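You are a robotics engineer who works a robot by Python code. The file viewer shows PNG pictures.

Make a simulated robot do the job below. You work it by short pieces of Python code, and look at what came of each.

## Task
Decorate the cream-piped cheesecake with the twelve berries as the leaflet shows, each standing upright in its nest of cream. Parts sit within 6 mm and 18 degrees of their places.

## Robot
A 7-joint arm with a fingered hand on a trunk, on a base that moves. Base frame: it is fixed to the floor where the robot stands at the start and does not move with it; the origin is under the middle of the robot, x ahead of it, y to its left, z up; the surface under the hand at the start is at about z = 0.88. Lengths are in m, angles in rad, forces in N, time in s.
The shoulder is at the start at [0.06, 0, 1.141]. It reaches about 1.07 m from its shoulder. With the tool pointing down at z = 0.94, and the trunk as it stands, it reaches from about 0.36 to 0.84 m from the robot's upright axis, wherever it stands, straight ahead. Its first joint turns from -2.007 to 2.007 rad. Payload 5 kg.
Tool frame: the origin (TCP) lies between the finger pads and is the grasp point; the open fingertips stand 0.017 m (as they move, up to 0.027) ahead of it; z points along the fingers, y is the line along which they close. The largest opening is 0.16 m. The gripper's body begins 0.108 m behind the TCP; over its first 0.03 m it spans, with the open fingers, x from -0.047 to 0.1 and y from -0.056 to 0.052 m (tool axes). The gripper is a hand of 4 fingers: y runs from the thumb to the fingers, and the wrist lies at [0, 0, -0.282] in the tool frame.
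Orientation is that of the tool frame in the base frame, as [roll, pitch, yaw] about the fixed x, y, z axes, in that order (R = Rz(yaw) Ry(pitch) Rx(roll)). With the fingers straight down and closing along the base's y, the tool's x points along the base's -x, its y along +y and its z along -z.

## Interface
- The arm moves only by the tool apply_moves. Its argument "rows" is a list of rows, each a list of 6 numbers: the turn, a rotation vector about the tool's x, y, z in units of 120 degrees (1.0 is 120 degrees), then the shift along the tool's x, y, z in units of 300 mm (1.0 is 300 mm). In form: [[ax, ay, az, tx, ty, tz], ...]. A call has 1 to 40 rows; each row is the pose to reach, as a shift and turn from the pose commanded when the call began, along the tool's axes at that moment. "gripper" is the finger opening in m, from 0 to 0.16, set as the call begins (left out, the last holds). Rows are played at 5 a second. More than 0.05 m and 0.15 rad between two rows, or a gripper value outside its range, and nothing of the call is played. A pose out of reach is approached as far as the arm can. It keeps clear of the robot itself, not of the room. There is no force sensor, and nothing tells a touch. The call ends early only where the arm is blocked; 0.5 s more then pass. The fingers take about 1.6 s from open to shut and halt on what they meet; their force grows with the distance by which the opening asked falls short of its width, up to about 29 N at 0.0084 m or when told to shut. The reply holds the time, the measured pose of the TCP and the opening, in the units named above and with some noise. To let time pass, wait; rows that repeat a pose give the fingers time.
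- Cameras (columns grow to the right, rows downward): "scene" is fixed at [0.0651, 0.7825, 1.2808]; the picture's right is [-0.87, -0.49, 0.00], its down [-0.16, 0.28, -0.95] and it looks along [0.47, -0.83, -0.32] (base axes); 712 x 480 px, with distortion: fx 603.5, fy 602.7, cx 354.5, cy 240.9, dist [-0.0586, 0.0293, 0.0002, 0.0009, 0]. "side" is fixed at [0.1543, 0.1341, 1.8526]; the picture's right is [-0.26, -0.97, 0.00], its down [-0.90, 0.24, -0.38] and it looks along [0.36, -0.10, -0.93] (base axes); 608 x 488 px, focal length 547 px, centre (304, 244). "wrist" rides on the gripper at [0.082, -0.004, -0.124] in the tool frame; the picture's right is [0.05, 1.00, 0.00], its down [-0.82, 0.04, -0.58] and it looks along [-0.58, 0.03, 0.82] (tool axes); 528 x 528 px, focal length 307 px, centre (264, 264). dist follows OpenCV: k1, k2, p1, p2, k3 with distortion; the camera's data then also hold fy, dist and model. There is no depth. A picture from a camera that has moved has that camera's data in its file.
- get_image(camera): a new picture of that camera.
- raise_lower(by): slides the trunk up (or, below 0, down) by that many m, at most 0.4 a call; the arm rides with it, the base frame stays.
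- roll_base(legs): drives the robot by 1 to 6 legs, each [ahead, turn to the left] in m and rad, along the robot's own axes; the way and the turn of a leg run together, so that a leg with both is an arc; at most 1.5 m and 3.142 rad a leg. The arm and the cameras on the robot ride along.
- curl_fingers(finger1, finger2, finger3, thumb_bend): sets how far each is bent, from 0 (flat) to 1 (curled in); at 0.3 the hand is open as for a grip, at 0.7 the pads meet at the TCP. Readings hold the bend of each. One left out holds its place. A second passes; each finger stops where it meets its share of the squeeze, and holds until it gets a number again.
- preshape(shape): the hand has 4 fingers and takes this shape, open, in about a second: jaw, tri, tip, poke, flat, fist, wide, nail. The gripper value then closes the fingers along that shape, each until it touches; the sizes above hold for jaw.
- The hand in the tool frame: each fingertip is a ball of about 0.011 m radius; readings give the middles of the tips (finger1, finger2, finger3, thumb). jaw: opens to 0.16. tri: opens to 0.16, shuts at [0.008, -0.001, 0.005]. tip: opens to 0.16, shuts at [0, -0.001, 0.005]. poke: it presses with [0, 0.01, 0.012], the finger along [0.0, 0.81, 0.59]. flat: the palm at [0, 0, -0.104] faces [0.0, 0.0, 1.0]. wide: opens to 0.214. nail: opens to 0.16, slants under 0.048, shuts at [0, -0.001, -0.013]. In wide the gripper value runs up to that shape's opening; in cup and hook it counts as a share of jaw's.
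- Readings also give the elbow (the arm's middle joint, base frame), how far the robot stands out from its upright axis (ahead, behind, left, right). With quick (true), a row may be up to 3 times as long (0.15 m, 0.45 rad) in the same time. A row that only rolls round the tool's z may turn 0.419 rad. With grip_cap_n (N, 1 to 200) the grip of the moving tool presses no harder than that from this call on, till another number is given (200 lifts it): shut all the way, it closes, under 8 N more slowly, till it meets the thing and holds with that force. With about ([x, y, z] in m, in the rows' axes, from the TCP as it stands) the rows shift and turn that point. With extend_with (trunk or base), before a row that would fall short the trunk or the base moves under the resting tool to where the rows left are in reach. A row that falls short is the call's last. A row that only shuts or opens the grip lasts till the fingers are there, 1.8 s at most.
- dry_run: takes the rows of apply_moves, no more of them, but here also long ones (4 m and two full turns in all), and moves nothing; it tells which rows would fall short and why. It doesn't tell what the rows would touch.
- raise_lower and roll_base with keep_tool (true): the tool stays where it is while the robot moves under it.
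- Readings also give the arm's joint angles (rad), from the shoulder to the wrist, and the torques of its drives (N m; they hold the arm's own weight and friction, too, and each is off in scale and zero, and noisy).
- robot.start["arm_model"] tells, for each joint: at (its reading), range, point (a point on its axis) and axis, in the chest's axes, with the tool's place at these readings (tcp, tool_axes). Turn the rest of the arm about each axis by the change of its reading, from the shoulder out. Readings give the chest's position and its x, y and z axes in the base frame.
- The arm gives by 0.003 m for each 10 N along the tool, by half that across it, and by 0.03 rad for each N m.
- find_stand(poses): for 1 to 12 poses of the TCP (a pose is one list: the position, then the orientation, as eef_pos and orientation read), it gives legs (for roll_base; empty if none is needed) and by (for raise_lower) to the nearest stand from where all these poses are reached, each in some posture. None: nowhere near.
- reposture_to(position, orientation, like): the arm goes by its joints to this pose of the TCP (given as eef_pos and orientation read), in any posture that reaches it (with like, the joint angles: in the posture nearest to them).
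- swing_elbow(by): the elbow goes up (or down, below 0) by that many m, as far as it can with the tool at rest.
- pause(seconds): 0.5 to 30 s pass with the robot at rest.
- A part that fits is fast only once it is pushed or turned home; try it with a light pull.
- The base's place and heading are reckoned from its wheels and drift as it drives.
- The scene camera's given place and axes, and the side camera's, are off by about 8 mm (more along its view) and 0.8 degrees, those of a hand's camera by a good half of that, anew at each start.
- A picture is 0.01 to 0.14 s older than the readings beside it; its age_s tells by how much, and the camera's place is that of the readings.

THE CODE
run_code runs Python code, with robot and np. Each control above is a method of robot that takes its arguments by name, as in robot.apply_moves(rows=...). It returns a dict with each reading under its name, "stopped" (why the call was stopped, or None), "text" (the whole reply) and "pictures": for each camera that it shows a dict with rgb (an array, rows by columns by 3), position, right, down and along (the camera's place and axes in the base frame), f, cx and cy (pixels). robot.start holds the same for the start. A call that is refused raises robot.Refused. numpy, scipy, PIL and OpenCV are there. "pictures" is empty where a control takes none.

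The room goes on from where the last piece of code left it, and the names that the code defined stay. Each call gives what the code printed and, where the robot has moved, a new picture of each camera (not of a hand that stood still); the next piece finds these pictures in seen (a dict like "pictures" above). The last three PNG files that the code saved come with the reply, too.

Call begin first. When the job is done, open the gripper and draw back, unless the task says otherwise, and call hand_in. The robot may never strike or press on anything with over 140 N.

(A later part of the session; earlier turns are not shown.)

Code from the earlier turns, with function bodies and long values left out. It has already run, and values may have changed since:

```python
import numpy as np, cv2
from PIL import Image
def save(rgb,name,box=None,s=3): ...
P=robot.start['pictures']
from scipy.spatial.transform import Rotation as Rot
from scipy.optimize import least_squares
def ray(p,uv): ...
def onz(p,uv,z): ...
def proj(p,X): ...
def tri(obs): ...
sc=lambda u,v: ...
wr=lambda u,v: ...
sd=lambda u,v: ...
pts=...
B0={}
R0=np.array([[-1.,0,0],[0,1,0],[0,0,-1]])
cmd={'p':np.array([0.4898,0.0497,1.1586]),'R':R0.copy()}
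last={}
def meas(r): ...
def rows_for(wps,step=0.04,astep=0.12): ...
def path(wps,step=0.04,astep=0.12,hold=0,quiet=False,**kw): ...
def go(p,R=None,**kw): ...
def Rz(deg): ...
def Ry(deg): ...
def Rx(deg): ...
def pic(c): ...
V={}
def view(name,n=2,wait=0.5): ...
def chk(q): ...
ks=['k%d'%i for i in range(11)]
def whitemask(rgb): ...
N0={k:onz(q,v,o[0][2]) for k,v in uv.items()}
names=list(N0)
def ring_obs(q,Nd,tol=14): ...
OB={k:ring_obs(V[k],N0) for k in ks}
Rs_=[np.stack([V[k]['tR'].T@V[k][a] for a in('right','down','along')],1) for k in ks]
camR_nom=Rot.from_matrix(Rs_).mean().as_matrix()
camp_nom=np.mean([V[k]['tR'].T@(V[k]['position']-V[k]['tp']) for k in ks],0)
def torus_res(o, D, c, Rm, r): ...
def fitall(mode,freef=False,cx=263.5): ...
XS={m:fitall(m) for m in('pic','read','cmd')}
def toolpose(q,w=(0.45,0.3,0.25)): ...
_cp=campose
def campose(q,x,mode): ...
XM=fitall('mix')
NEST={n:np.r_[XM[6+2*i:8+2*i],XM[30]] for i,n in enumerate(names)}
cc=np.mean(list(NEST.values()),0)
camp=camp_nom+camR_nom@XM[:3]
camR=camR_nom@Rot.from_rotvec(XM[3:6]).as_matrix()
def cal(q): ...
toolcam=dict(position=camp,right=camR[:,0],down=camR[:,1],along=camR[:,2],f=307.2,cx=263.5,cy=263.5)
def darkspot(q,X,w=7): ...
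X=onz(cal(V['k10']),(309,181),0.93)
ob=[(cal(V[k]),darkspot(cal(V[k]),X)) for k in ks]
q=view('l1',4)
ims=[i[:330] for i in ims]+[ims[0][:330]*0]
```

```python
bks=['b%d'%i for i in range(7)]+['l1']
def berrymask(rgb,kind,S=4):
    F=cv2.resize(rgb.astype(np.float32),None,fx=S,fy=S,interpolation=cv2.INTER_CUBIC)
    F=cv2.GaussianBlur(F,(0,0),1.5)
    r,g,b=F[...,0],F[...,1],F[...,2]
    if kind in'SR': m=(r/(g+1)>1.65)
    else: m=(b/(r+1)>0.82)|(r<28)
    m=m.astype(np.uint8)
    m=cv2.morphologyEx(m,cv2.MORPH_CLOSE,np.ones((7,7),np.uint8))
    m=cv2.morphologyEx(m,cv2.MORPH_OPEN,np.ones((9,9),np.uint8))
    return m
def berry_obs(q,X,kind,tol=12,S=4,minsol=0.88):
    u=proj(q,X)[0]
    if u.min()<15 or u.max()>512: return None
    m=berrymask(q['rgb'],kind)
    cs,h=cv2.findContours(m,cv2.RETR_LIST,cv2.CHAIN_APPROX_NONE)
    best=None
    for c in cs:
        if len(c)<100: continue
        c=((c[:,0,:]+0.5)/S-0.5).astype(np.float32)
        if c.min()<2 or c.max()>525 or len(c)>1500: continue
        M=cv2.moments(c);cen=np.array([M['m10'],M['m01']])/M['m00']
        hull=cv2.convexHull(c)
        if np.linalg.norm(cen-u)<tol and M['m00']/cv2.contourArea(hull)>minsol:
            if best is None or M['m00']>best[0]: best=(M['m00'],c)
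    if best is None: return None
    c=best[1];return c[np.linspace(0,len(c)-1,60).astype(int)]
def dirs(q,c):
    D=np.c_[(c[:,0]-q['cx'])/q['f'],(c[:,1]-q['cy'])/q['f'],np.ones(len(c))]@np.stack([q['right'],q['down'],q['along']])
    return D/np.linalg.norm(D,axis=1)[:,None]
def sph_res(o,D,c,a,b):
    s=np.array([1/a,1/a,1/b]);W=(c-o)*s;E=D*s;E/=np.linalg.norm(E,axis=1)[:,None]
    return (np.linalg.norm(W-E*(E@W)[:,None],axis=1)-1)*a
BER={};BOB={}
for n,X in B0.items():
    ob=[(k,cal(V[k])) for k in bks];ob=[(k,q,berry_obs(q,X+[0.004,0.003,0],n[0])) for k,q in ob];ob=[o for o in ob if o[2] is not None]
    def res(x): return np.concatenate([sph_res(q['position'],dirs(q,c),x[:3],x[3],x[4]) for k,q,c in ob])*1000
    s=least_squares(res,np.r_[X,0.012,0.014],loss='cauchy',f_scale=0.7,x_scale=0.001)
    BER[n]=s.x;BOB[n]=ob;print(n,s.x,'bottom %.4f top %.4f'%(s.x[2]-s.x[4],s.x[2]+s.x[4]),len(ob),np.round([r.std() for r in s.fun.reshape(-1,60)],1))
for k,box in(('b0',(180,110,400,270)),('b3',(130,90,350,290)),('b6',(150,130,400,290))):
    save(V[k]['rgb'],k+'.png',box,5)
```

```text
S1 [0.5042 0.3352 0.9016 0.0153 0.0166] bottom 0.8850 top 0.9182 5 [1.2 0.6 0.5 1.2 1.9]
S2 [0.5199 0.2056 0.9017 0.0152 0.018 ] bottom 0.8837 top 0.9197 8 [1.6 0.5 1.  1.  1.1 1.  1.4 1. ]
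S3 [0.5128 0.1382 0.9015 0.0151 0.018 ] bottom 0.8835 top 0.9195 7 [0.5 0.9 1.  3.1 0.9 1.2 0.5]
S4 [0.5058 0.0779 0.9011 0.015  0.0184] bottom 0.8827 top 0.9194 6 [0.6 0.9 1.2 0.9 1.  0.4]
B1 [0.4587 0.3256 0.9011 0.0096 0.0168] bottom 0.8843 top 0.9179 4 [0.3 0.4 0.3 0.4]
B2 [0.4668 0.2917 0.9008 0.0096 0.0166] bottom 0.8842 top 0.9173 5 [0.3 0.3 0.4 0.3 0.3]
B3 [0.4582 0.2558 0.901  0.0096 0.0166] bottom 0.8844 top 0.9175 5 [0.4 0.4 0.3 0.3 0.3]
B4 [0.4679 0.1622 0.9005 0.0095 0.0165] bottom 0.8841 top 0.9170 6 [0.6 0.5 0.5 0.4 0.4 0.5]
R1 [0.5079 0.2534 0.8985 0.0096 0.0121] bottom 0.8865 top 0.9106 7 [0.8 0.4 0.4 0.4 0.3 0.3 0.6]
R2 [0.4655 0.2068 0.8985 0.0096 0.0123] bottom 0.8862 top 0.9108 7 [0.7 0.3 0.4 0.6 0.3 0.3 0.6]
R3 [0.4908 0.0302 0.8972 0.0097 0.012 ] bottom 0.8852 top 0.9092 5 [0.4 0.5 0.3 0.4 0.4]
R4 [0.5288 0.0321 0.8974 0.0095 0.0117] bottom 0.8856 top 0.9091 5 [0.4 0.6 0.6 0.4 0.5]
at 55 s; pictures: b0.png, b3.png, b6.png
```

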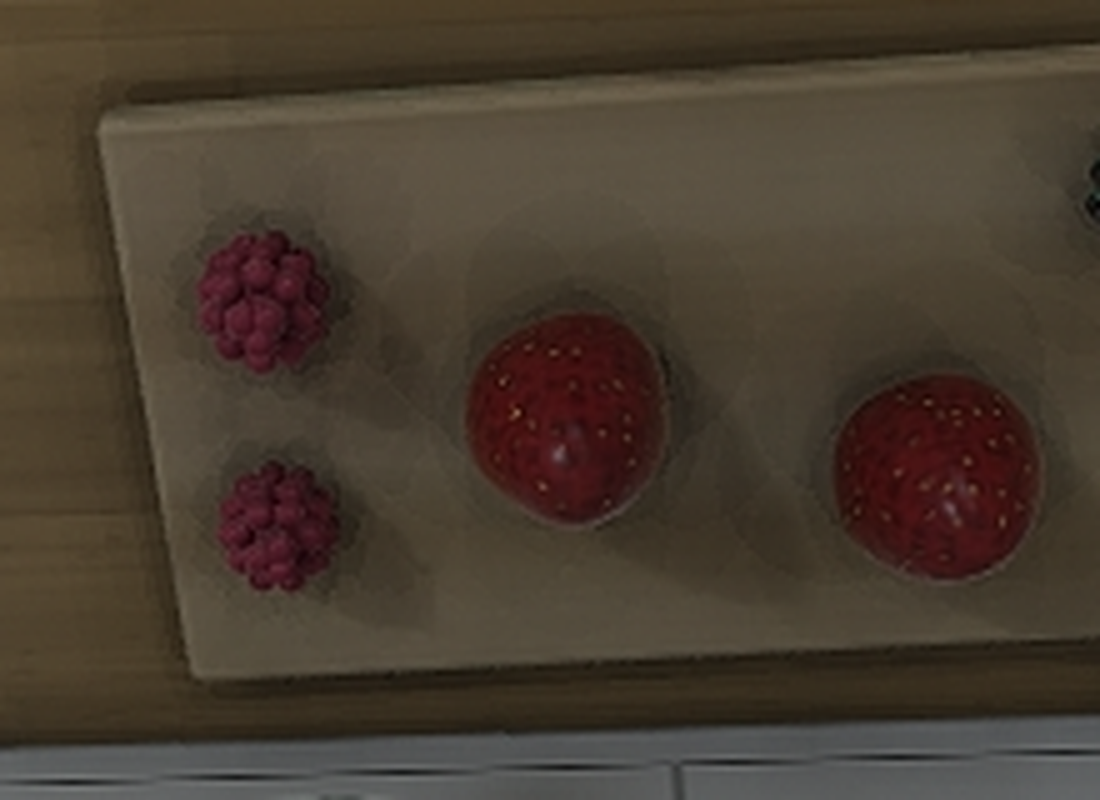

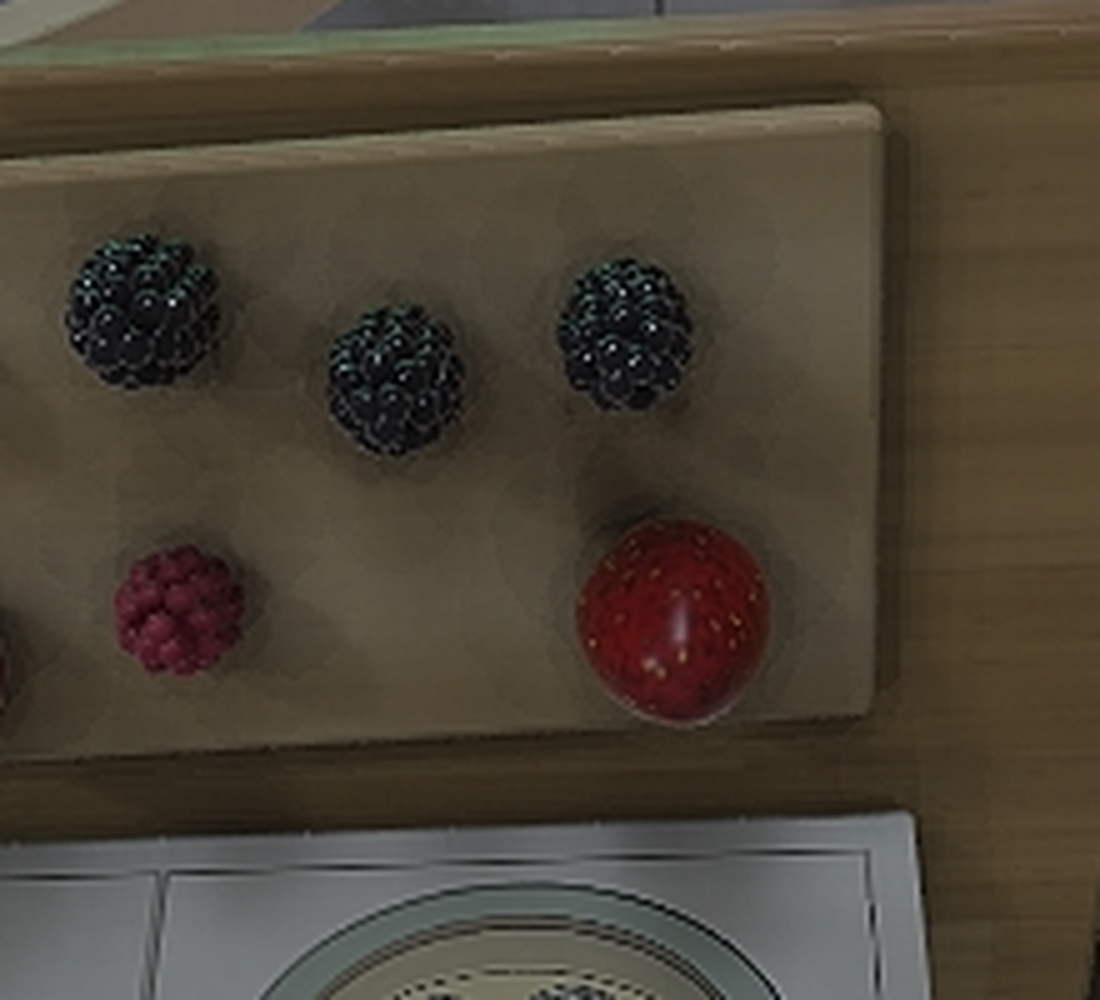

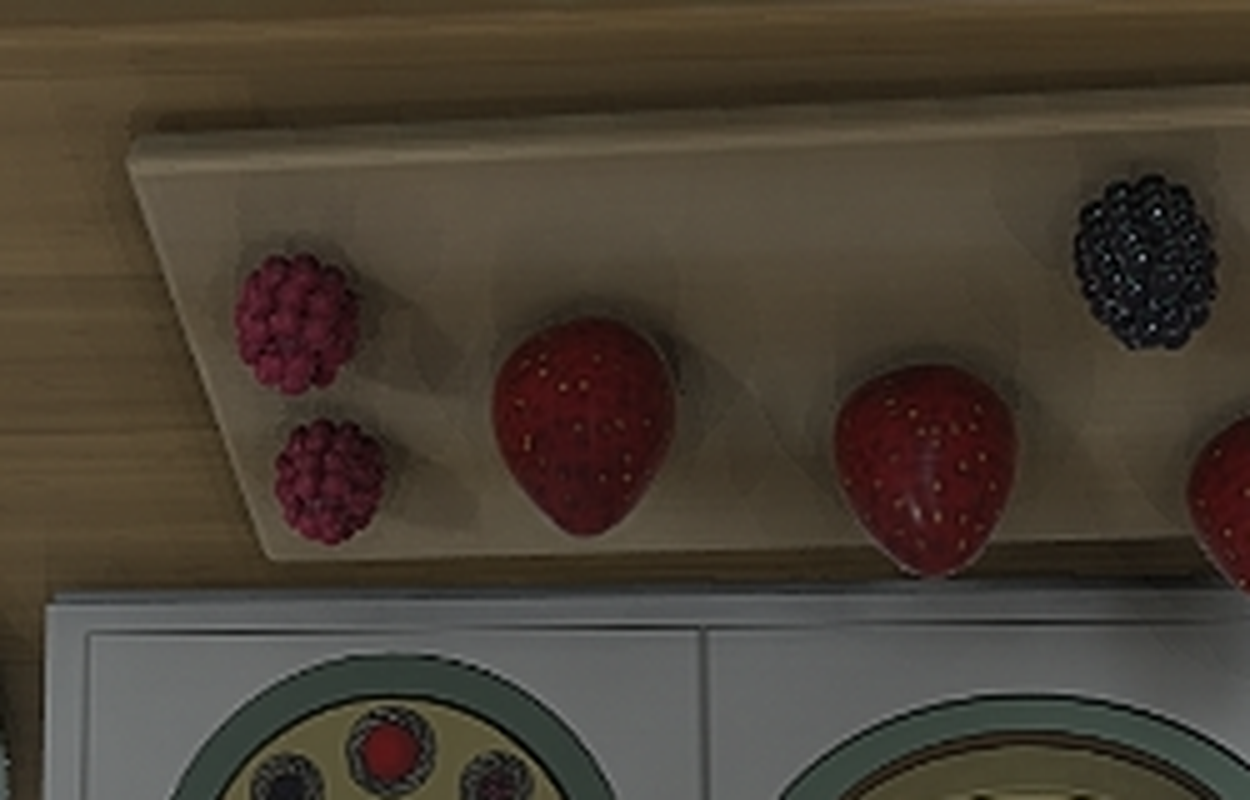

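```python
print('board',tri([(cal(V['b0']),(200.5,136)),(cal(V['b6']),(176.5,164)),(cal(V['b1']),(65,128))]))
print('board',tri([(cal(V['b0']),(218.6,245)),(cal(V['b6']),(203.6,241.2)),(cal(V['l1']),(255,126))]))
print('leafBR',tri([(cal(V['b6']),(159,250.4)),(cal(V['l1']),(204,143.6)),(cal(V['b0']),(167,260))]))
print('leafBL',tri([(cal(V['b3']),(312,252.3)),(cal(V['b2']),(398,248)),(cal(V['b4']),(348,235))]))
go([0.43,0.2,1.08],R0)
go([0.38,0.36,1.10],Rz(-60)@R0)
ims=[];wi=[]
for sh,gs in(('tip',(0.045,0.02)),('nail',(0.045,0.03,0.02))):
    robot.preshape(shape=sh)
    for g in gs:
        r=go(cmd['p'],gripper=g,hold=1,quiet=True);r=robot.pause(seconds=0.5)
        print(sh,g,r['finger_gap'],r['bend'],r['fingertips'])
        s=pic('scene');u=proj(s,cmd['p'])[0].astype(int)
        ims.append(s['rgb'][max(0,u[1]-170):u[1]+50,u[0]-170:u[0]+90]);wi.append(pic('wrist')['rgb'][150:400,130:390])
ims.append(ims[0]*0);wi.append(wi[0]*0)
g=lambda a:(255*(a/255)**0.7).astype(np.uint8)
save(g(np.vstack([np.hstack(ims[:3]),np.hstack(ims[3:])])),'h1.png',None,2)
save(g(np.vstack([np.hstack(wi[:3]),np.hstack(wi[3:])])),'h2.png',None,2)
```

```text
board (array([0.4686, 0.0065, 0.8885]), [array([ 0.8, -0.8]), array([ 0.2, -0.9]), array([-1. ,  1.6])])
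board (array([0.5654, 0.0155, 0.8875]), [array([0.2, 0.1]), array([-0.2, -0. ]), array([-0. , -0.1])])
leafBR (array([ 0.5864, -0.0357,  0.8856]), [array([-0. , -0.1]), array([-0.1, -0.5]), array([0.1, 0.6])])
leafBL (array([0.5519, 0.3834, 0.8842]), [array([0. , 0.4]), array([-0.7, -0.7]), array([0.6, 0.3])])
t 55.9 at [0.429  0.1992 1.0791] err mm [-1.  -0.8 -0.9] ang 0.003 gap 0.1602
t 58.4 at [0.3791 0.3595 1.0994] err mm [-0.9 -0.5 -0.6] ang 0.003 gap 0.1602
tip 0.045 0.0438 [0.01, 0.59, 0.01, 0.59] [[0.0298, 0.1255, -0.0144], [-0.0001, 0.0324, 0.0073], [-0.0295, 0.1248, -0.0149], [0.0001, -0.0355, 0.0041]]
tip 0.02 0.0192 [0.02, 0.65, 0.02, 0.65] [[0.0297, 0.1247, -0.0139], [-0.0005, 0.0198, 0.0063], [-0.0305, 0.1237, -0.0133], [0.0004, -0.0216, 0.0038]]
nail 0.045 0.0464 [0.02, 0.63, 0.02, 0.46] [[0.0304, 0.1233, -0.0131], [0.0004, 0.033, -0.0112], [-0.0296, 0.1226, -0.013], [-0.0002, -0.0352, -0.014]]
nail 0.03 0.0296 [0.02, 0.68, 0.02, 0.52] [[0.0304, 0.1227, -0.0127], [0.0007, 0.0254, -0.0123], [-0.0296, 0.1231, -0.013], [0.0001, -0.0284, -0.0145]]
nail 0.02 0.02 [0.02, 0.71, 0.02, 0.56] [[0.0304, 0.1227, -0.0127], [0.0, 0.0198, -0.0126], [-0.0296, 0.1231, -0.013], [-0.0001, -0.0229, -0.0142]]
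at 73 s; pictures: scene, wrist, side, h1.png, h2.png
```

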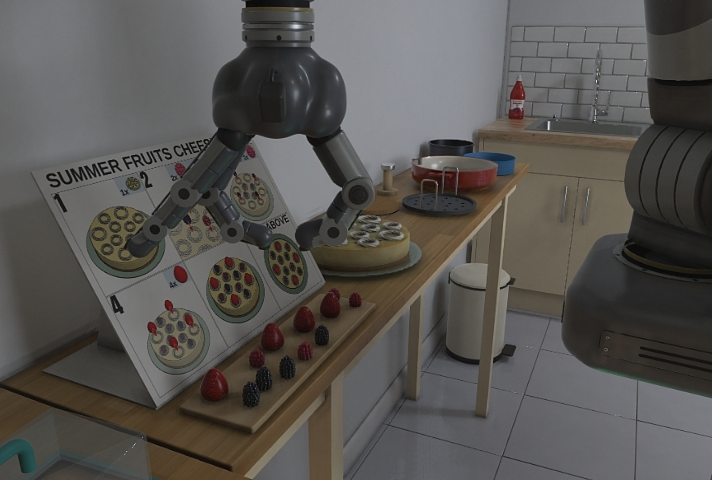

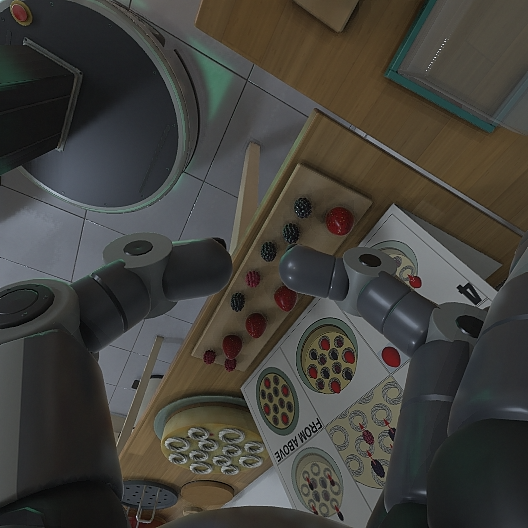

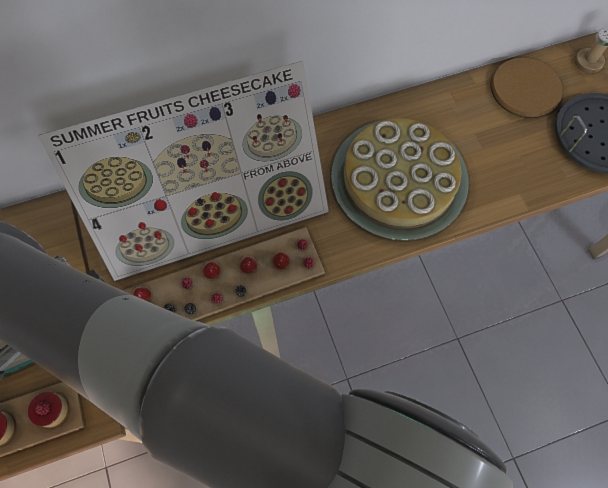

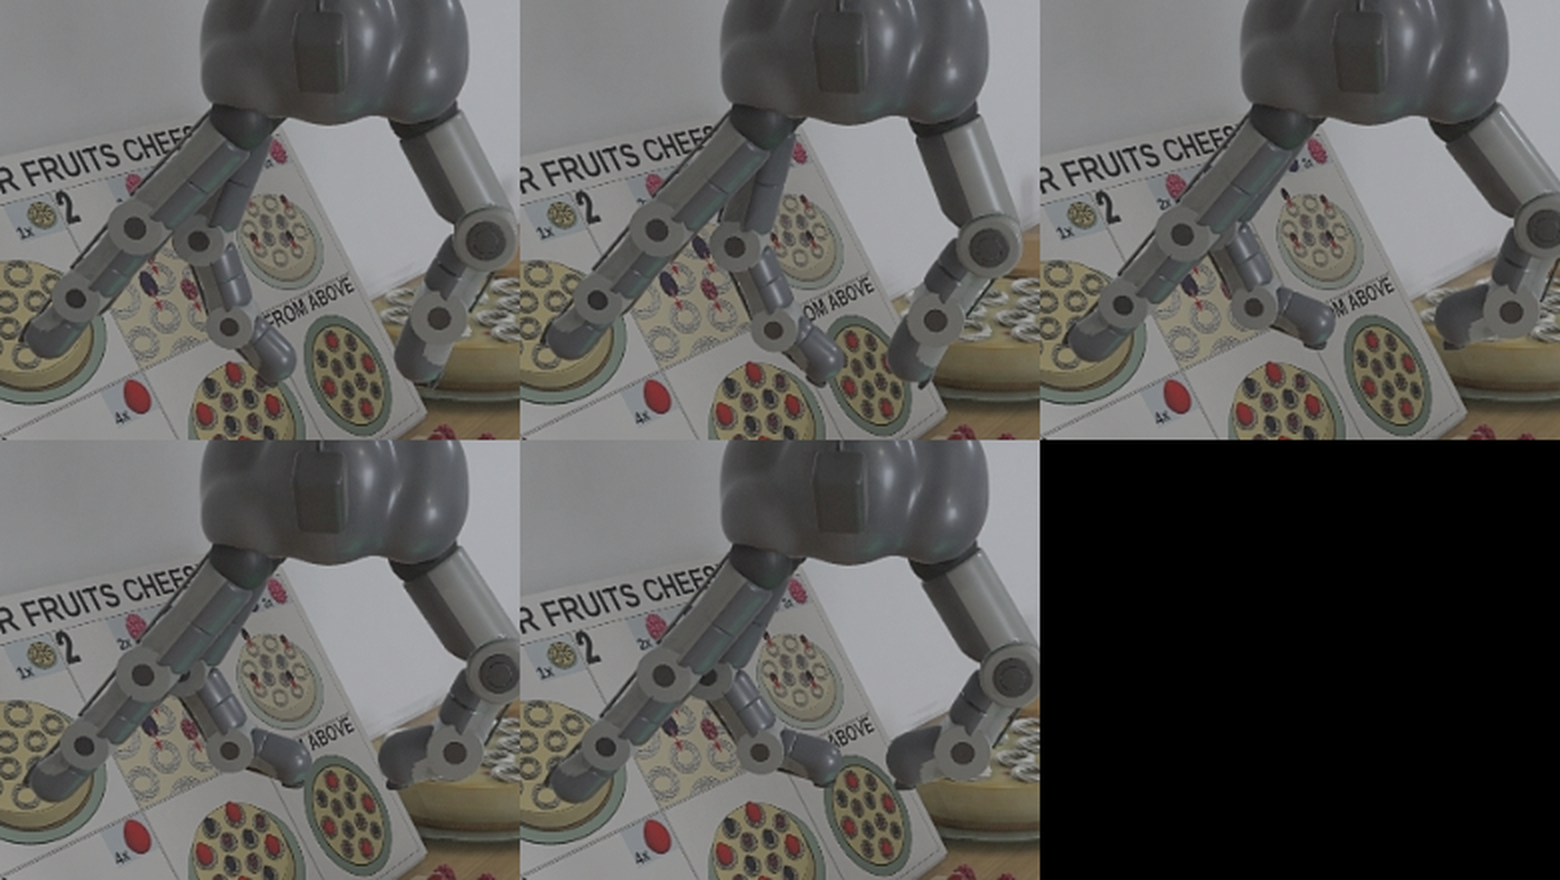

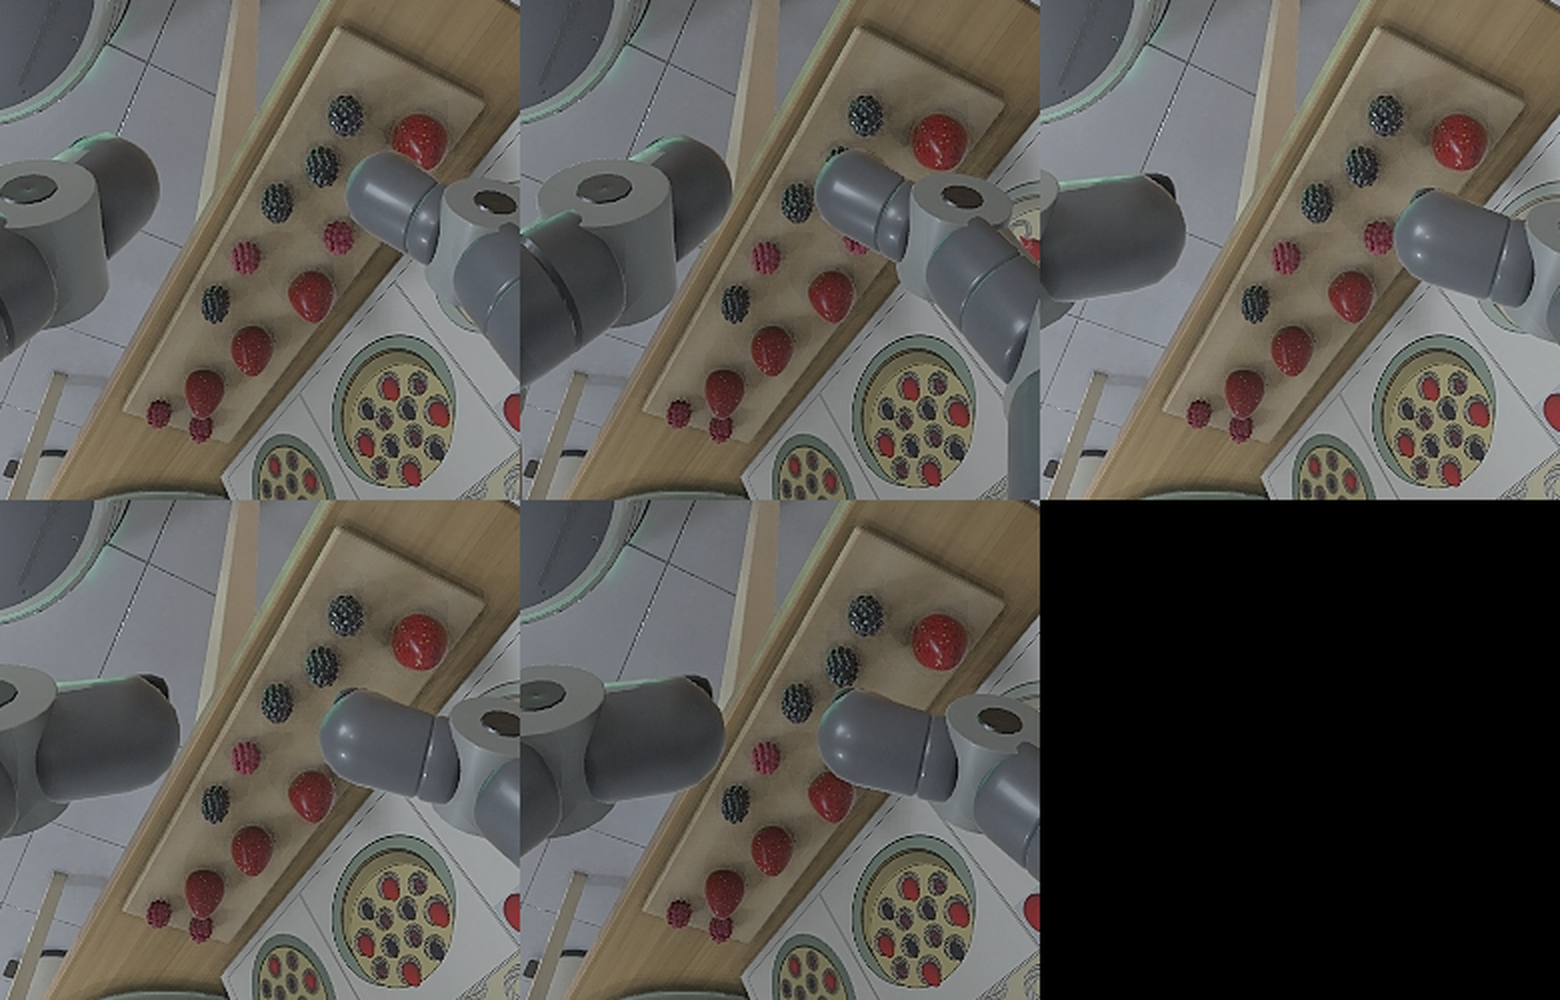

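```python
robot.preshape(shape='tip')
go(cmd['p'],gripper=0.032,hold=1)
q=view('h0');print(q['tips'],q['gap'])
def sph_outline(c,X,r):
    o=c['position'];d=X-o;L=np.linalg.norm(d);d=d/L
    a=np.cross(d,[0.3,0.2,1]);a/=np.linalg.norm(a);b=np.cross(d,a)
    s=r/L;t=np.linspace(0,2*np.pi,60)
    return proj(c,o+np.sqrt(1-s*s)*d+s*(np.outer(np.cos(t),a)+np.outer(np.sin(t),b)))
gam=lambda a:(255*(a/255)**0.7).astype(np.uint8)
def overlay(rgb,curves,box,s,name,col=(0,255,0)):
    im=np.array(Image.fromarray(gam(rgb)).crop(box).resize((int((box[2]-box[0])*s),int((box[3]-box[1])*s)),Image.LANCZOS))
    for c in curves:
        c=(np.atleast_2d(c)-box[:2]+0.5)*s-0.5
        for u in c: cv2.circle(im,(int(round(u[0])),int(round(u[1]))),1,col,-1)
    if name: Image.fromarray(im).save(name)
    return im
overlay(q['rgb'],[sph_outline(toolcam,q['tips'][1],0.011),sph_outline(toolcam,q['tips'][3],0.013)],(150,170,370,310),6,'o1.png')
s=pic('scene');u=proj(s,cmd['p'])[0].astype(int)
save(gam(s['rgb']),'o2.png',(u[0]-160,u[1]-90,u[0]+90,u[1]+40),6)
# calibrate fixed cameras on berries
def fixcam(p,pairs):
    R=np.stack([p['right'],p['down'],p['along']],1)
    def mk(x):
        Q=R@Rot.from_rotvec(x[3:]).as_matrix();d=dict(p);d.update(position=p['position']+x[:3],right=Q[:,0],down=Q[:,1],along=Q[:,2]);return d
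    s=least_squares(lambda x:np.r_[np.concatenate([proj(mk(x),X)[0]-uv for X,uv in pairs]),x[:3]/0.01*0.5,x[3:]/0.014*0.5],np.zeros(6),x_scale=0.001)
    print(s.x,s.fun[:-6].std());return mk(s.x)
pr=[(BER[k][:3]+[0,0,0.001],np.array(sc(*v[0]))-0.5) for k,v in pts.items() if k!='R4' and k[0]!='S']
pr+=[(NEST[k],np.array(sc(*v))-0.5) for k,v in {'Sl':(1039,432),'Onl':(1149,436),'Sn':(1225,412),'Onr':(1227,381),'Sr':(1152,361),'Ofr':(1053,357),'Sf':(979,376),'Ofl':(965,408),'Ifl':(1042,401),'Inl':(1121,411),'Inr':(1153,390),'Ifr':(1078,378)}.items()]
SC=fixcam(P['scene'],pr)
```

```text
t 77.0 at [0.3793 0.3595 1.0995] err mm [-0.7 -0.5 -0.5] ang 0.004 gap 0.0321
[[ 0.0297  0.1231 -0.0132]
 [ 0.0006  0.025   0.0061]
 [-0.03    0.1226 -0.0125]
 [-0.0004 -0.0293  0.004 ]] 0.0316
[-0.0016  0.0007  0.0015  0.0027 -0.0022 -0.0047] 0.28208421112823656
at 78 s; pictures: scene, wrist, side, o1.png, o2.png
```

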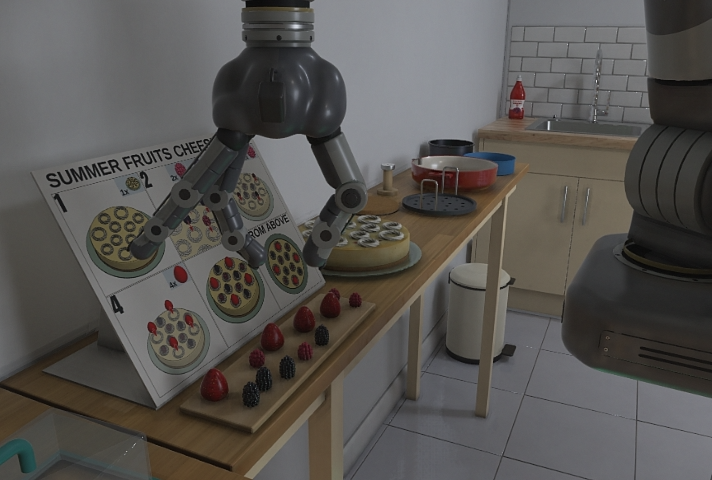

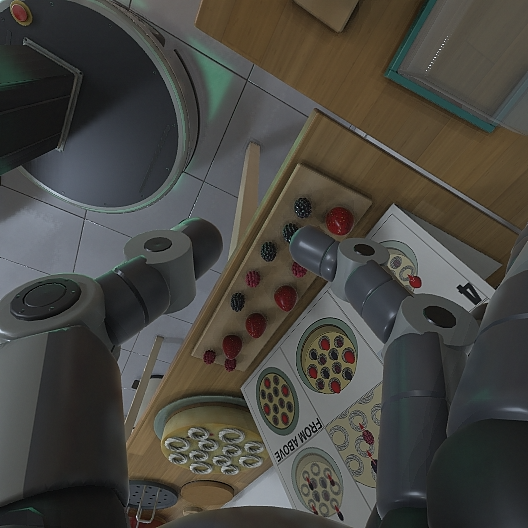

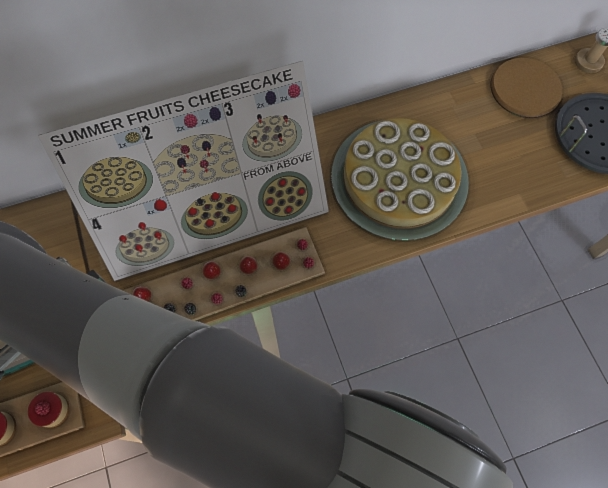

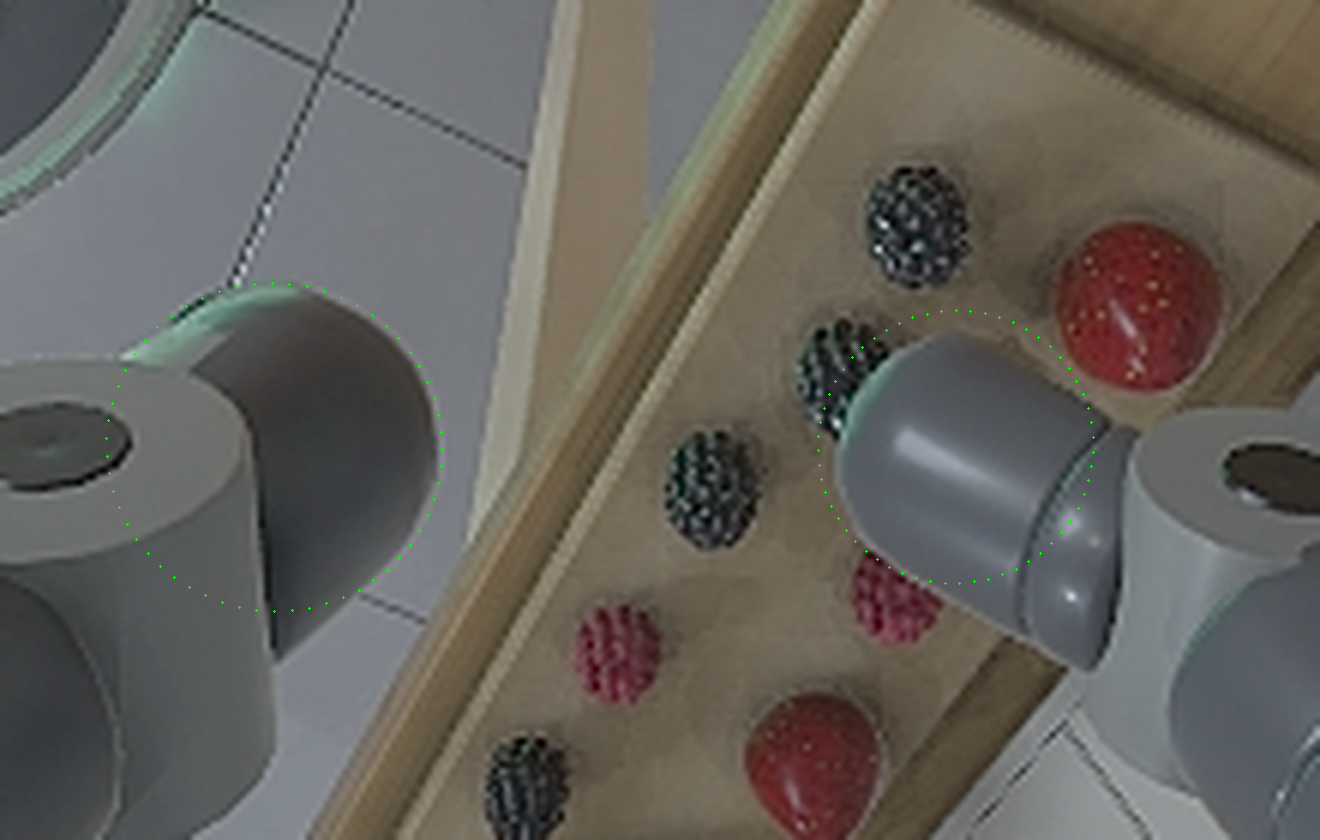

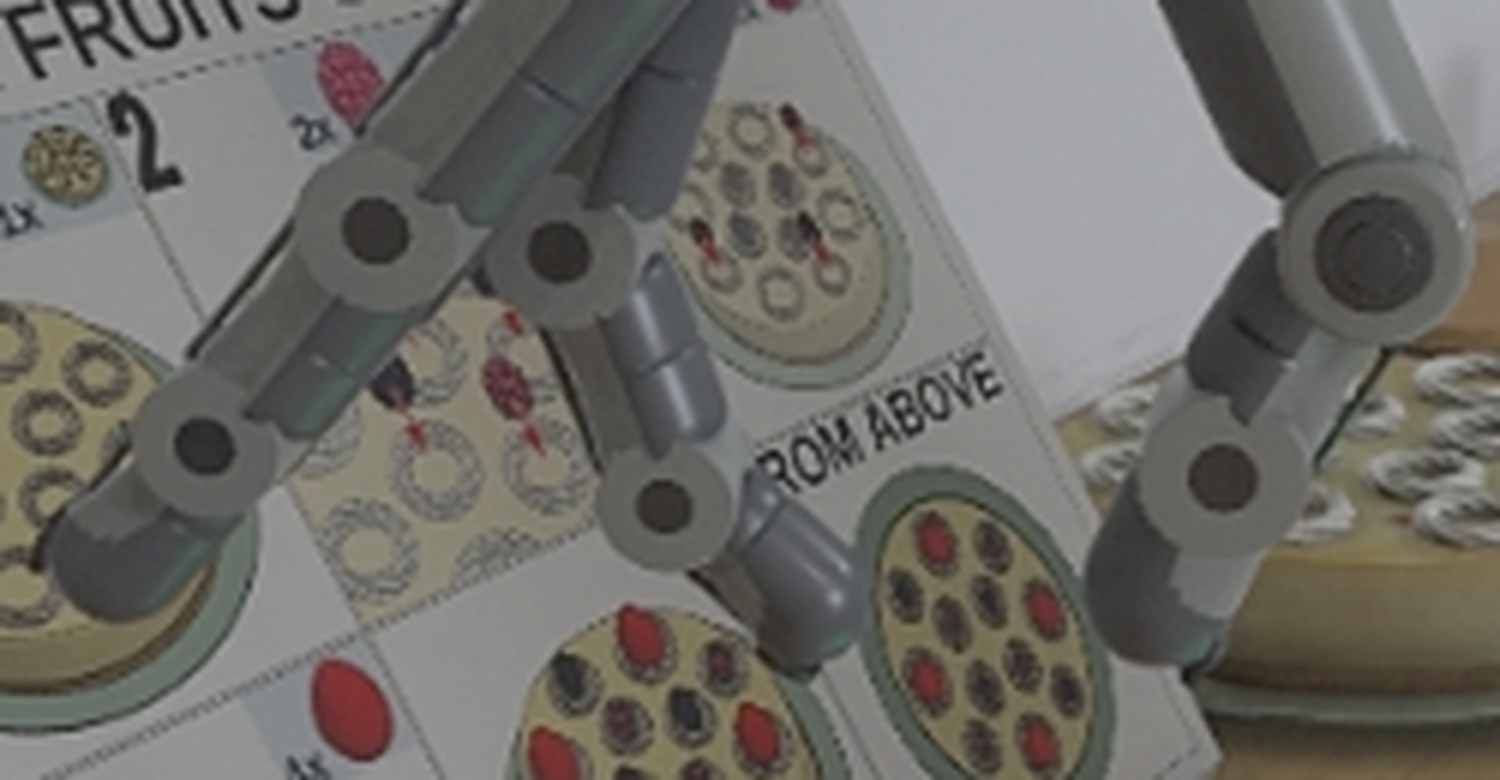

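```python
ZB=0.888; ZC=0.931
G=np.array([0,-0.0007,0.005])
HG={'R':0.0165,'B':0.0185,'S':0.0175}; OP={'R':0.032,'B':0.032,'S':0.044}; RAD={'R':0.0096,'B':0.0096,'S':0.0155}; HT={'R':0.023,'B':0.030,'S':0.037}
def Rg(yaw): return Rz(yaw)@Rx(2)@R0
def tcp_for(X,R,g=G): return np.array(X)-R@g
print((Rg(0)@np.array([0,0.124,0])))
def hand(g):
    f=g/2+0.009;t=-g/2-0.0135
    ch=[[(0,f,0.0065,.011),(0,f+.021,-.012,.015),(0,f+.035,-.055,.016),(0,.03,-.11,.018)],
        [(0,t,.004,.0135),(0,t-.009,-.016,.017),(0,t-.03,-.055,.021),(0,-.035,-.11,.02)]]
    for sx in(-.03,.03): ch.append([(sx,.124,-.0135,.012),(sx,.107,-.031,.015),(sx,.08,-.066,.016),(sx,.035,-.11,.018)])
    S=[]
    for c in ch:
        c=np.array(c)
        for a,b in zip(c[:-1],c[1:]): S+=[a+(b-a)*s for s in np.linspace(0,1,5)]
    S+=[(sx,sy,-.13,.035) for sx in(-.02,.02) for sy in(-.025,.025)]+[(.082,0,-.124,.028)]
    return np.array(S)
La=np.array([0.5864,-0.0357,0.8856]);Lb=np.array([0.5519,0.3834,0.8842]);Lu=(Lb-La)/np.linalg.norm(Lb-La);LW=np.linalg.norm(Lb-La)
Lh=np.cross(Lu,[0,0,1]);Lv=Lh*0.5+np.array([0,0,0.866]);LH=0.305
def clear(p,R,g,obs):
    S=hand(g);C=p+S[:,:3]@R.T;r=S[:,3];best=(1,None)
    for n,X in obs.items():
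        k=n[0];z=np.clip(C[:,2],X[2]+RAD[k]*.7,X[2]+HT[k]-RAD[k])
        d=(np.linalg.norm(C-np.c_[np.full(len(C),X[0]),np.full(len(C),X[1]),z],axis=1)-r-RAD[k]).min()
        if d<best[0]:best=(d,n)
    W=C-La;Q=La+np.outer(np.clip(W@Lu,0,LW),Lu)+np.outer(np.clip(W@Lv,0,LH),Lv)
    d=(np.linalg.norm(C-Q,axis=1)-r).min()
    if d<best[0]:best=(d,'leaf')
    return best
POS={n:np.r_[v[:2],ZB] for n,v in BER.items()}
def scan(n,X,obs,yaws):
    k=n[0];out=[]
    for y in yaws:
        R=Rg(y);p=tcp_for(X+[0,0,HG[k]],R)
        c=min([clear(p+[0,0,dz],R,OP[k],{m:v for m,v in obs.items() if m!=n}) for dz in(0,0.01,0.02,0.04,0.08)],key=lambda a:a[0]);out.append(c)
    return out
yaws=list(range(-180,91,15))
print('        ',' '.join('%4d'%y for y in yaws))
plan=[('R2','Inr'),('R1','Ifl'),('B4','Inl'),('B3','Ifr'),('B2','Onr'),('B1','Ofl'),('R3','Ofr'),('R4','Onl'),('S4','Sf'),('S3','Sr'),('S2','Sl'),('S1','Sn')]
obs=dict(POS)
for n,t in plan:
    print('pick',n,' ',' '.join('%4d'%(c[0]*1000) for c in scan(n,obs[n],obs,yaws)))
    obs[n]=np.r_[NEST[t][:2],ZC]
    print('put %4s'%t,' '.join('%4d'%(c[0]*1000) for c in scan(n,obs[n],obs,yaws)))
```

```text
[0.     0.1239 0.0043]
         -180 -165 -150 -135 -120 -105  -90  -75  -60  -45  -30  -15    0   15   30   45   60   75   90
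pick R2    -12   -9   -8    5   -6  -10  -14   -9  -11   -2   -8   -7  -12  -10   -2    5   -1   -8  -10
put  Inr  115  122  121  108  101  102  111  120   92   69   53   54   51   56   77  105  135  153  147
pick R1    -13  -17  -12  -12  -14  -13  -13  -13  -13  -13  -12   -4  -12  -15  -11   -6   -3   -7  -10
put  Ifl   27   38   47   49   37   35   33   24   17   14    2   -5    1   -6   11   41   51   43   34
pick B4      8    9    0   -9  -14  -11  -10  -11   -9   -3    2    0   14    0   -1   -8  -12  -10   -3
put  Inl   -1    0    5   13   10    2   -1    0    5   13    3    2   -1    0    4   11    8    2   -1
pick B3    -13   -6    0   -2   -2   -9   -8   -9   -7   -2   -9  -15  -11   -3    4   10   11   17   18
put  Ifr   -1    0    4   11    8    2   -1    0    4   11   10    2   -1    0    5    6    7    2   -1
pick B2    -14  -19  -13   -5  -10  -10  -11  -10  -11  -10   -8   -4  -12  -16  -11   -3    4   11   13
put  Onr    8   15   23   30   28   22   15    7    0   -4   -3    2   10   18   24   31   27   20   13
pick B1      9   -6    4   -4   -7   -9  -14  -17  -11   -2    7   15   21   24   17    9    1   -7  -14
put  Ofl   10   18   24   16    2   -6    1    5   -1   -5  -12  -14  -14  -11  -13    5   28   22   15
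pick R3    -10   -2    6   -2  -11  -13  -12  -13  -11  -11  -13  -16  -10   -1    8    5   -1   -8  -13
put  Ofr   11    2   -4  -10   -8   -2    6   14   22   29   26    3    7    1   -4  -11   -9   -1    7
pick R4     -4  -11  -13  -14  -13  -14  -14  -14  -14  -13  -14   -6   -4  -13  -15   -9    0    9    9
put  Onl    7    1   -4  -11   -9   -1    7    1    8   -3    3    0   11    2   -4   -9   -8   -2    6
pick S4     -9   -3    1  -11  -14  -13  -13  -13  -12  -13  -11  -11  -12   -3    8   19   29   24   21
put   Sf    4    0   -1    4    1    0    5    0   -4    0    4    1    4   -3   -4    3    0    0    5
pick S3     -3    1   -8  -13  -14  -14  -13  -14  -13  -14  -12   -6   -8    0   12   24   21   14   11
put   Sr    2    2    0    2    1   -2    1    1    0    2   -4   -5    1    2   -1    2    0   -5    0
pick S2     16    5  -13  -14  -14  -14  -13  -14  -14  -13  -12  -10   -3   -4    1   17   10    3    0
put   Sl    1    2   -1    2   -2   -5    0    3   -8  -14  -14  -13  -13    2    0    3    1   -2    1
pick S1     20    9  -11  -13  -13  -14  -14  -14  -14  -12    6   30   42   36   28   22   15    8    5
put   Sn    4   -3   -4    2   -2    0    5   -1   -6   -1   -2    0    4    0   -1    3    1    0    5
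at 78 s; pictures: none, as the robot has not moved
```

```python
OP={'R':0.030,'B':0.030,'S':0.042}
def Rg(yaw,t=3): return Rz(yaw)@Rx(t)@R0
def hand(g):
    f=g/2+0.0092;t=-g/2-0.0134
    ch=[[(0,f,0.0065,.0102),(0,f+.021,-.012,.013),(0,f+.035,-.055,.016),(0,.03,-.11,.018)],
        [(0,t,.004,.013),(0,t-.009,-.016,.016),(0,t-.03,-.055,.021),(0,-.035,-.11,.02)]]
    for sx in(-.03,.03): ch.append([(sx,.124,-.0135,.011),(sx,.107,-.031,.014),(sx,.08,-.066,.016),(sx,.035,-.11,.018)])
    S=[]
    for c in ch:
        c=np.array(c)
        for a,b in zip(c[:-1],c[1:]): S+=[a+(b-a)*s for s in np.linspace(0,1,5)]
    S+=[(sx,sy,-.13,.035) for sx in(-.02,.02) for sy in(-.025,.025)]+[(.082,0,-.124,.028)]
    return np.array(S)
yaws=np.arange(-190,71,5)
def pairtab(k,X,others):
    # clearance per obstacle, per yaw
    S=hand(OP[k]);T={}
    for iy,y in enumerate(yaws):
        R=Rg(y);C=tcp_for(X+[0,0,HG[k]],R)+S[:,:3]@R.T;C=np.vstack([C+[0,0,dz] for dz in(0,.01,.02,.05,.1)]);r=np.tile(S[:,3],5)
        for n,(kk,Y) in others.items():
            rr=RAD[kk]
            if kk=='S': cs=[(0.011,0.0155),(0.018,0.013),(0.024,0.0105),(0.030,0.007)]
            else: cs=[(0.010,rr),(HT[kk]-rr,rr)]
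            T.setdefault(n,np.zeros(len(yaws)))[iy]=min((np.linalg.norm(C-Y-[0,0,h],axis=1)-r-a).min() for h,a in cs)
        W=C-La;Q=La+np.outer(np.clip(W@Lu,0,LW),Lu)+np.outer(np.clip(W@Lv,0,LH),Lv)
        T.setdefault('leaf',np.zeros(len(yaws)))[iy]=(np.linalg.norm(C-Q,axis=1)-r).min()-0.005
    return T
KIND={'Inr':'R','Ifl':'R','Inl':'B','Ifr':'B','Onr':'B','Ofl':'B','Onl':'R','Ofr':'R','Sn':'S','Sr':'S','Sl':'S','Sf':'S'}
NP={t:np.r_[NEST[t][:2],ZC] for t in KIND}
TP={n:pairtab(n[0],POS[n],{m:(m[0],POS[m]) for m in POS if m!=n}) for n in POS}
TN={t:pairtab(KIND[t],NP[t],{m:(KIND[m],NP[m]) for m in NP if m!=t}) for t in NP}
def cl(T,present): return np.min([T[m] for m in list(present)+['leaf'] if m in T],0)
def tops(c,n=4):
    idx=[i for i in range(len(c)) if c[i]>=c[max(i-1,0)] and c[i]>=c[min(i+1,len(c)-1)]]
    return [(int(yaws[i]),round(float(c[i]*1000),1)) for i in sorted(idx,key=lambda i:-c[i])[:n]]
for n in POS: print(n,tops(cl(TP[n],POS)))
import itertools
small=[n for n in POS if n[0]!='S'];res=[]
for o in itertools.permutations(small,4):
    if sum(n[0]=='R' for n in o)!=2: continue
    pres=set(POS);sc_=[]
    for n in o: sc_.append(cl(TP[n],pres).max());pres.discard(n)
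    rest=[n for n in small if n not in o];b=None
    res.append((min(sc_),o,sc_))
res.sort(key=lambda a:(-round(a[0],3),-sum(a[2])))
for r in res[:12]:print(r[1],np.round(np.array(r[2])*1000,1))
```

```text
S1 [(25, 24.6), (-175, 10.9), (-190, -3.1), (-135, -16.9)]
S2 [(50, 10.1), (0, -1.5), (-190, -1.7), (-160, -7.3)]
S3 [(25, 7.7), (-160, 4.5), (-15, -4.2), (-190, -7.4)]
S4 [(70, 12.7), (-170, -0.8), (-150, -3.6), (10, -4.1)]
B1 [(-40, 5.5), (60, 2.8), (-135, -2.1), (-190, -6.2)]
B2 [(70, 8.3), (-135, -5.0), (-40, -6.4), (-185, -11.7)]
B3 [(50, 9.6), (-130, 2.9), (-150, 2.4), (-45, -0.9)]
B4 [(-35, 6.8), (30, 2.8), (-145, 2.4), (-190, -4.2)]
R1 [(65, 0.5), (-190, -1.3), (40, -2.5), (-10, -2.7)]
R2 [(50, 8.3), (-135, 4.3), (-40, -0.1), (-25, -1.4)]
R3 [(-145, 11.6), (35, 10.6), (15, 4.4), (-35, -4.5)]
R4 [(-190, 4.7), (-5, 3.3), (55, 2.7), (-150, -8.6)]
('R2', 'B3', 'R3', 'B4') [ 8.3 12.  11.6 20.9]
('R2', 'R3', 'B3', 'B4') [ 8.3 11.6 12.  20.9]
('R2', 'R3', 'B4', 'B3') [ 8.3 11.6 20.9 12. ]
('R3', 'R2', 'B3', 'B4') [11.6  8.3 12.  20.9]
('R3', 'R2', 'B4', 'B3') [11.6  8.3 20.9 12. ]
('B3', 'R2', 'R3', 'B4') [ 9.6  8.3 11.6 20.9]
('B3', 'R3', 'R2', 'B4') [ 9.6 11.6  8.3 20.9]
('R3', 'B3', 'R2', 'B4') [11.6  9.6  8.3 20.9]
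('R2', 'B3', 'B4', 'R3') [ 8.3 12.  16.8 12. ]
('R2', 'B4', 'B3', 'R3') [ 8.3 16.8 12.  12. ]
('R2', 'B4', 'R3', 'B3') [ 8.3 16.8 12.  12. ]
('B2', 'R2', 'R3', 'B4') [ 8.3  8.3 11.6 20.9]
at 78 s; pictures: none, as the robot has not moved
```

```python
pres=set(POS)
for n in ['R3','R2','B4','B3']:
    print(n,tops(cl(TP[n],pres)));pres.discard(n)
for grp in(['B1','B2','R1','R4'],['S1','S2','S3','S4']):
    res=[]
    for o in itertools.permutations(grp):
        p=set(pres);s=[]
        for n in o: s.append(tops(cl(TP[n],p),2));p.discard(n)
        res.append((min(a[0][1] for a in s),sum(a[0][1] for a in s),o,s))
    res.sort(key=lambda a:(-round(a[0]),-a[1]))
    for r in res[:4]:print(r[2],r[3])
    pres-=set(grp)
pres=set()
for grp in(['Inr','Ifl','Inl','Ifr'],['Onr','Ofl','Onl','Ofr'],['Sn','Sr','Sl','Sf']):
    res=[]
    for o in itertools.permutations(grp):
        p=set(pres);s=[]
        for n in o: s.append(tops(cl(TN[n],p),3));p.add(n)
        res.append((min(a[0][1] for a in s),sum(a[0][1] for a in s),o,s))
    res.sort(key=lambda a:(-round(a[0]),-a[1]))
    for r in res[:3]:print(r[2],r[3])
    pres|=set(grp)
R=Rg(35);p=tcp_for(POS['R3']+[0,0,HG['R']],R)
rows,_,_=rows_for([([0.45,0.2,1.05],R0),(p+[0,0,0.1],R),(p,R)],step=0.1,astep=0.3)
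print(robot.dry_run(rows=rows)['text'])
```

```text
R3 [(-145, 11.6), (35, 10.6), (15, 4.4), (-35, -4.5)]
R2 [(50, 8.3), (-135, 4.3), (-40, -0.1), (-25, -1.4)]
B4 [(-185, 20.9), (0, 16.8), (-25, 12.4), (20, 6.1)]
B3 [(45, 12.0), (-130, 2.9), (-150, 2.4), (-45, -0.9)]
('B2', 'B1', 'R1', 'R4') [[(70, 8.3), (-25, -0.3)], [(10, 26.9), (-185, 18.8)], [(70, 11.8), (-190, -1.3)], [(70, 9.1), (-190, 4.7)]]
('B2', 'B1', 'R4', 'R1') [[(70, 8.3), (-25, -0.3)], [(10, 26.9), (-185, 18.8)], [(70, 9.1), (-190, 4.7)], [(70, 11.8), (-190, -1.3)]]
('B2', 'R1', 'B1', 'R4') [[(70, 8.3), (-25, -0.3)], [(70, 11.8), (-190, -1.3)], [(10, 26.9), (-185, 18.8)], [(70, 9.1), (-190, 4.7)]]
('B2', 'R1', 'R4', 'B1') [[(70, 8.3), (-25, -0.3)], [(70, 11.8), (-190, -1.3)], [(70, 9.1), (-190, 4.7)], [(10, 26.9), (-185, 18.8)]]
('S1', 'S4', 'S3', 'S2') [[(0, 38.2), (-175, 10.9)], [(55, 28.2), (-155, 6.5)], [(40, 24.7), (-165, 7.0)], [(10, 29.7), (-190, 12.0)]]
('S4', 'S1', 'S3', 'S2') [[(55, 28.2), (-155, 6.5)], [(0, 38.2), (-175, 10.9)], [(40, 24.7), (-165, 7.0)], [(10, 29.7), (-190, 12.0)]]
('S4', 'S3', 'S1', 'S2') [[(55, 28.2), (-155, 6.5)], [(40, 24.7), (-165, 7.0)], [(0, 38.2), (-175, 10.9)], [(10, 29.7), (-190, 12.0)]]
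('S1', 'S3', 'S2', 'S4') [[(0, 38.2), (-175, 10.9)], [(50, 22.3), (-160, 4.5)], [(10, 29.7), (-185, 11.2)], [(10, 52.4), (-190, 33.0)]]
('Inr', 'Ifl', 'Ifr', 'Inl') [[(70, 150.1), (-155, 120.6), (-80, 117.2)], [(55, 54.4), (-145, 50.4), (-95, 36.2)], [(50, 17.3), (-35, 14.7), (-130, 14.3)], [(-45, 15.1), (50, 12.2), (-120, 11.2)]]
('Inr', 'Ifl', 'Inl', 'Ifr') [[(70, 150.1), (-155, 120.6), (-80, 117.2)], [(55, 54.4), (-145, 50.4), (-95, 36.2)], [(-130, 17.3), (-45, 15.1), (50, 14.3)], [(-35, 14.7), (-130, 12.2), (60, 11.2)]]
('Inr', 'Ifr', 'Ifl', 'Inl') [[(70, 150.1), (-155, 120.6), (-80, 117.2)], [(5, 35.8), (-175, 35.6)], [(-90, 34.0), (70, 23.8), (-190, -2.8)], [(-45, 15.1), (50, 12.2), (-120, 11.2)]]
('Onr', 'Onl', 'Ofl', 'Ofr') [[(-130, 32.2), (50, 31.9)], [(-70, 20.9), (-5, 14.5), (-175, 12.4)], [(65, 26.0), (-145, 21.0), (-80, 8.7)], [(-40, 32.1), (-190, 17.7), (5, 12.3)]]
('Onr', 'Onl', 'Ofr', 'Ofl') [[(-130, 32.2), (50, 31.9)], [(-70, 20.9), (-5, 14.5), (-175, 12.4)], [(-40, 32.1), (-190, 17.7), (70, -2.1)], [(65, 26.0), (-145, 21.0), (-170, 13.5)]]
('Onr', 'Ofr', 'Onl', 'Ofl') [[(-130, 32.2), (50, 31.9)], [(-40, 32.1), (-190, 17.7), (70, -2.1)], [(-70, 20.9), (-5, 14.5), (-175, 12.4)], [(65, 26.0), (-145, 21.0), (-170, 13.5)]]
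('Sn', 'Sr', 'Sl', 'Sf') [[(-90, 8.2), (-130, 7.8), (-35, 7.7)], [(50, 8.1), (10, 7.8), (-45, 7.2)], [(-170, 7.9), (50, 6.2), (-85, 5.8)], [(50, 7.7), (-180, 6.9), (-90, 6.3)]]
('Sn', 'Sr', 'Sf', 'Sl') [[(-90, 8.2), (-130, 7.8), (-35, 7.7)], [(50, 8.1), (10, 7.8), (-45, 7.2)], [(50, 7.7), (-180, 6.9), (-90, 6.3)], [(-170, 7.9), (50, 6.2), (-85, 5.8)]]
('Sn', 'Sl', 'Sr', 'Sf') [[(-90, 8.2), (-130, 7.8), (-35, 7.7)], [(-170, 7.9), (50, 6.2), (-85, 5.8)], [(50, 8.1), (10, 7.8), (-45, 7.2)], [(50, 7.7), (-180, 6.9), (-90, 6.3)]]
every row is in reach
fingertips at the last pose, as now bent (base frame): [[0.396, 0.113, 0.929], [0.476, 0.052, 0.905], [0.445, 0.148, 0.929], [0.507, 0.007, 0.904]]
at 78 s; pictures: scene, wrist, side
```

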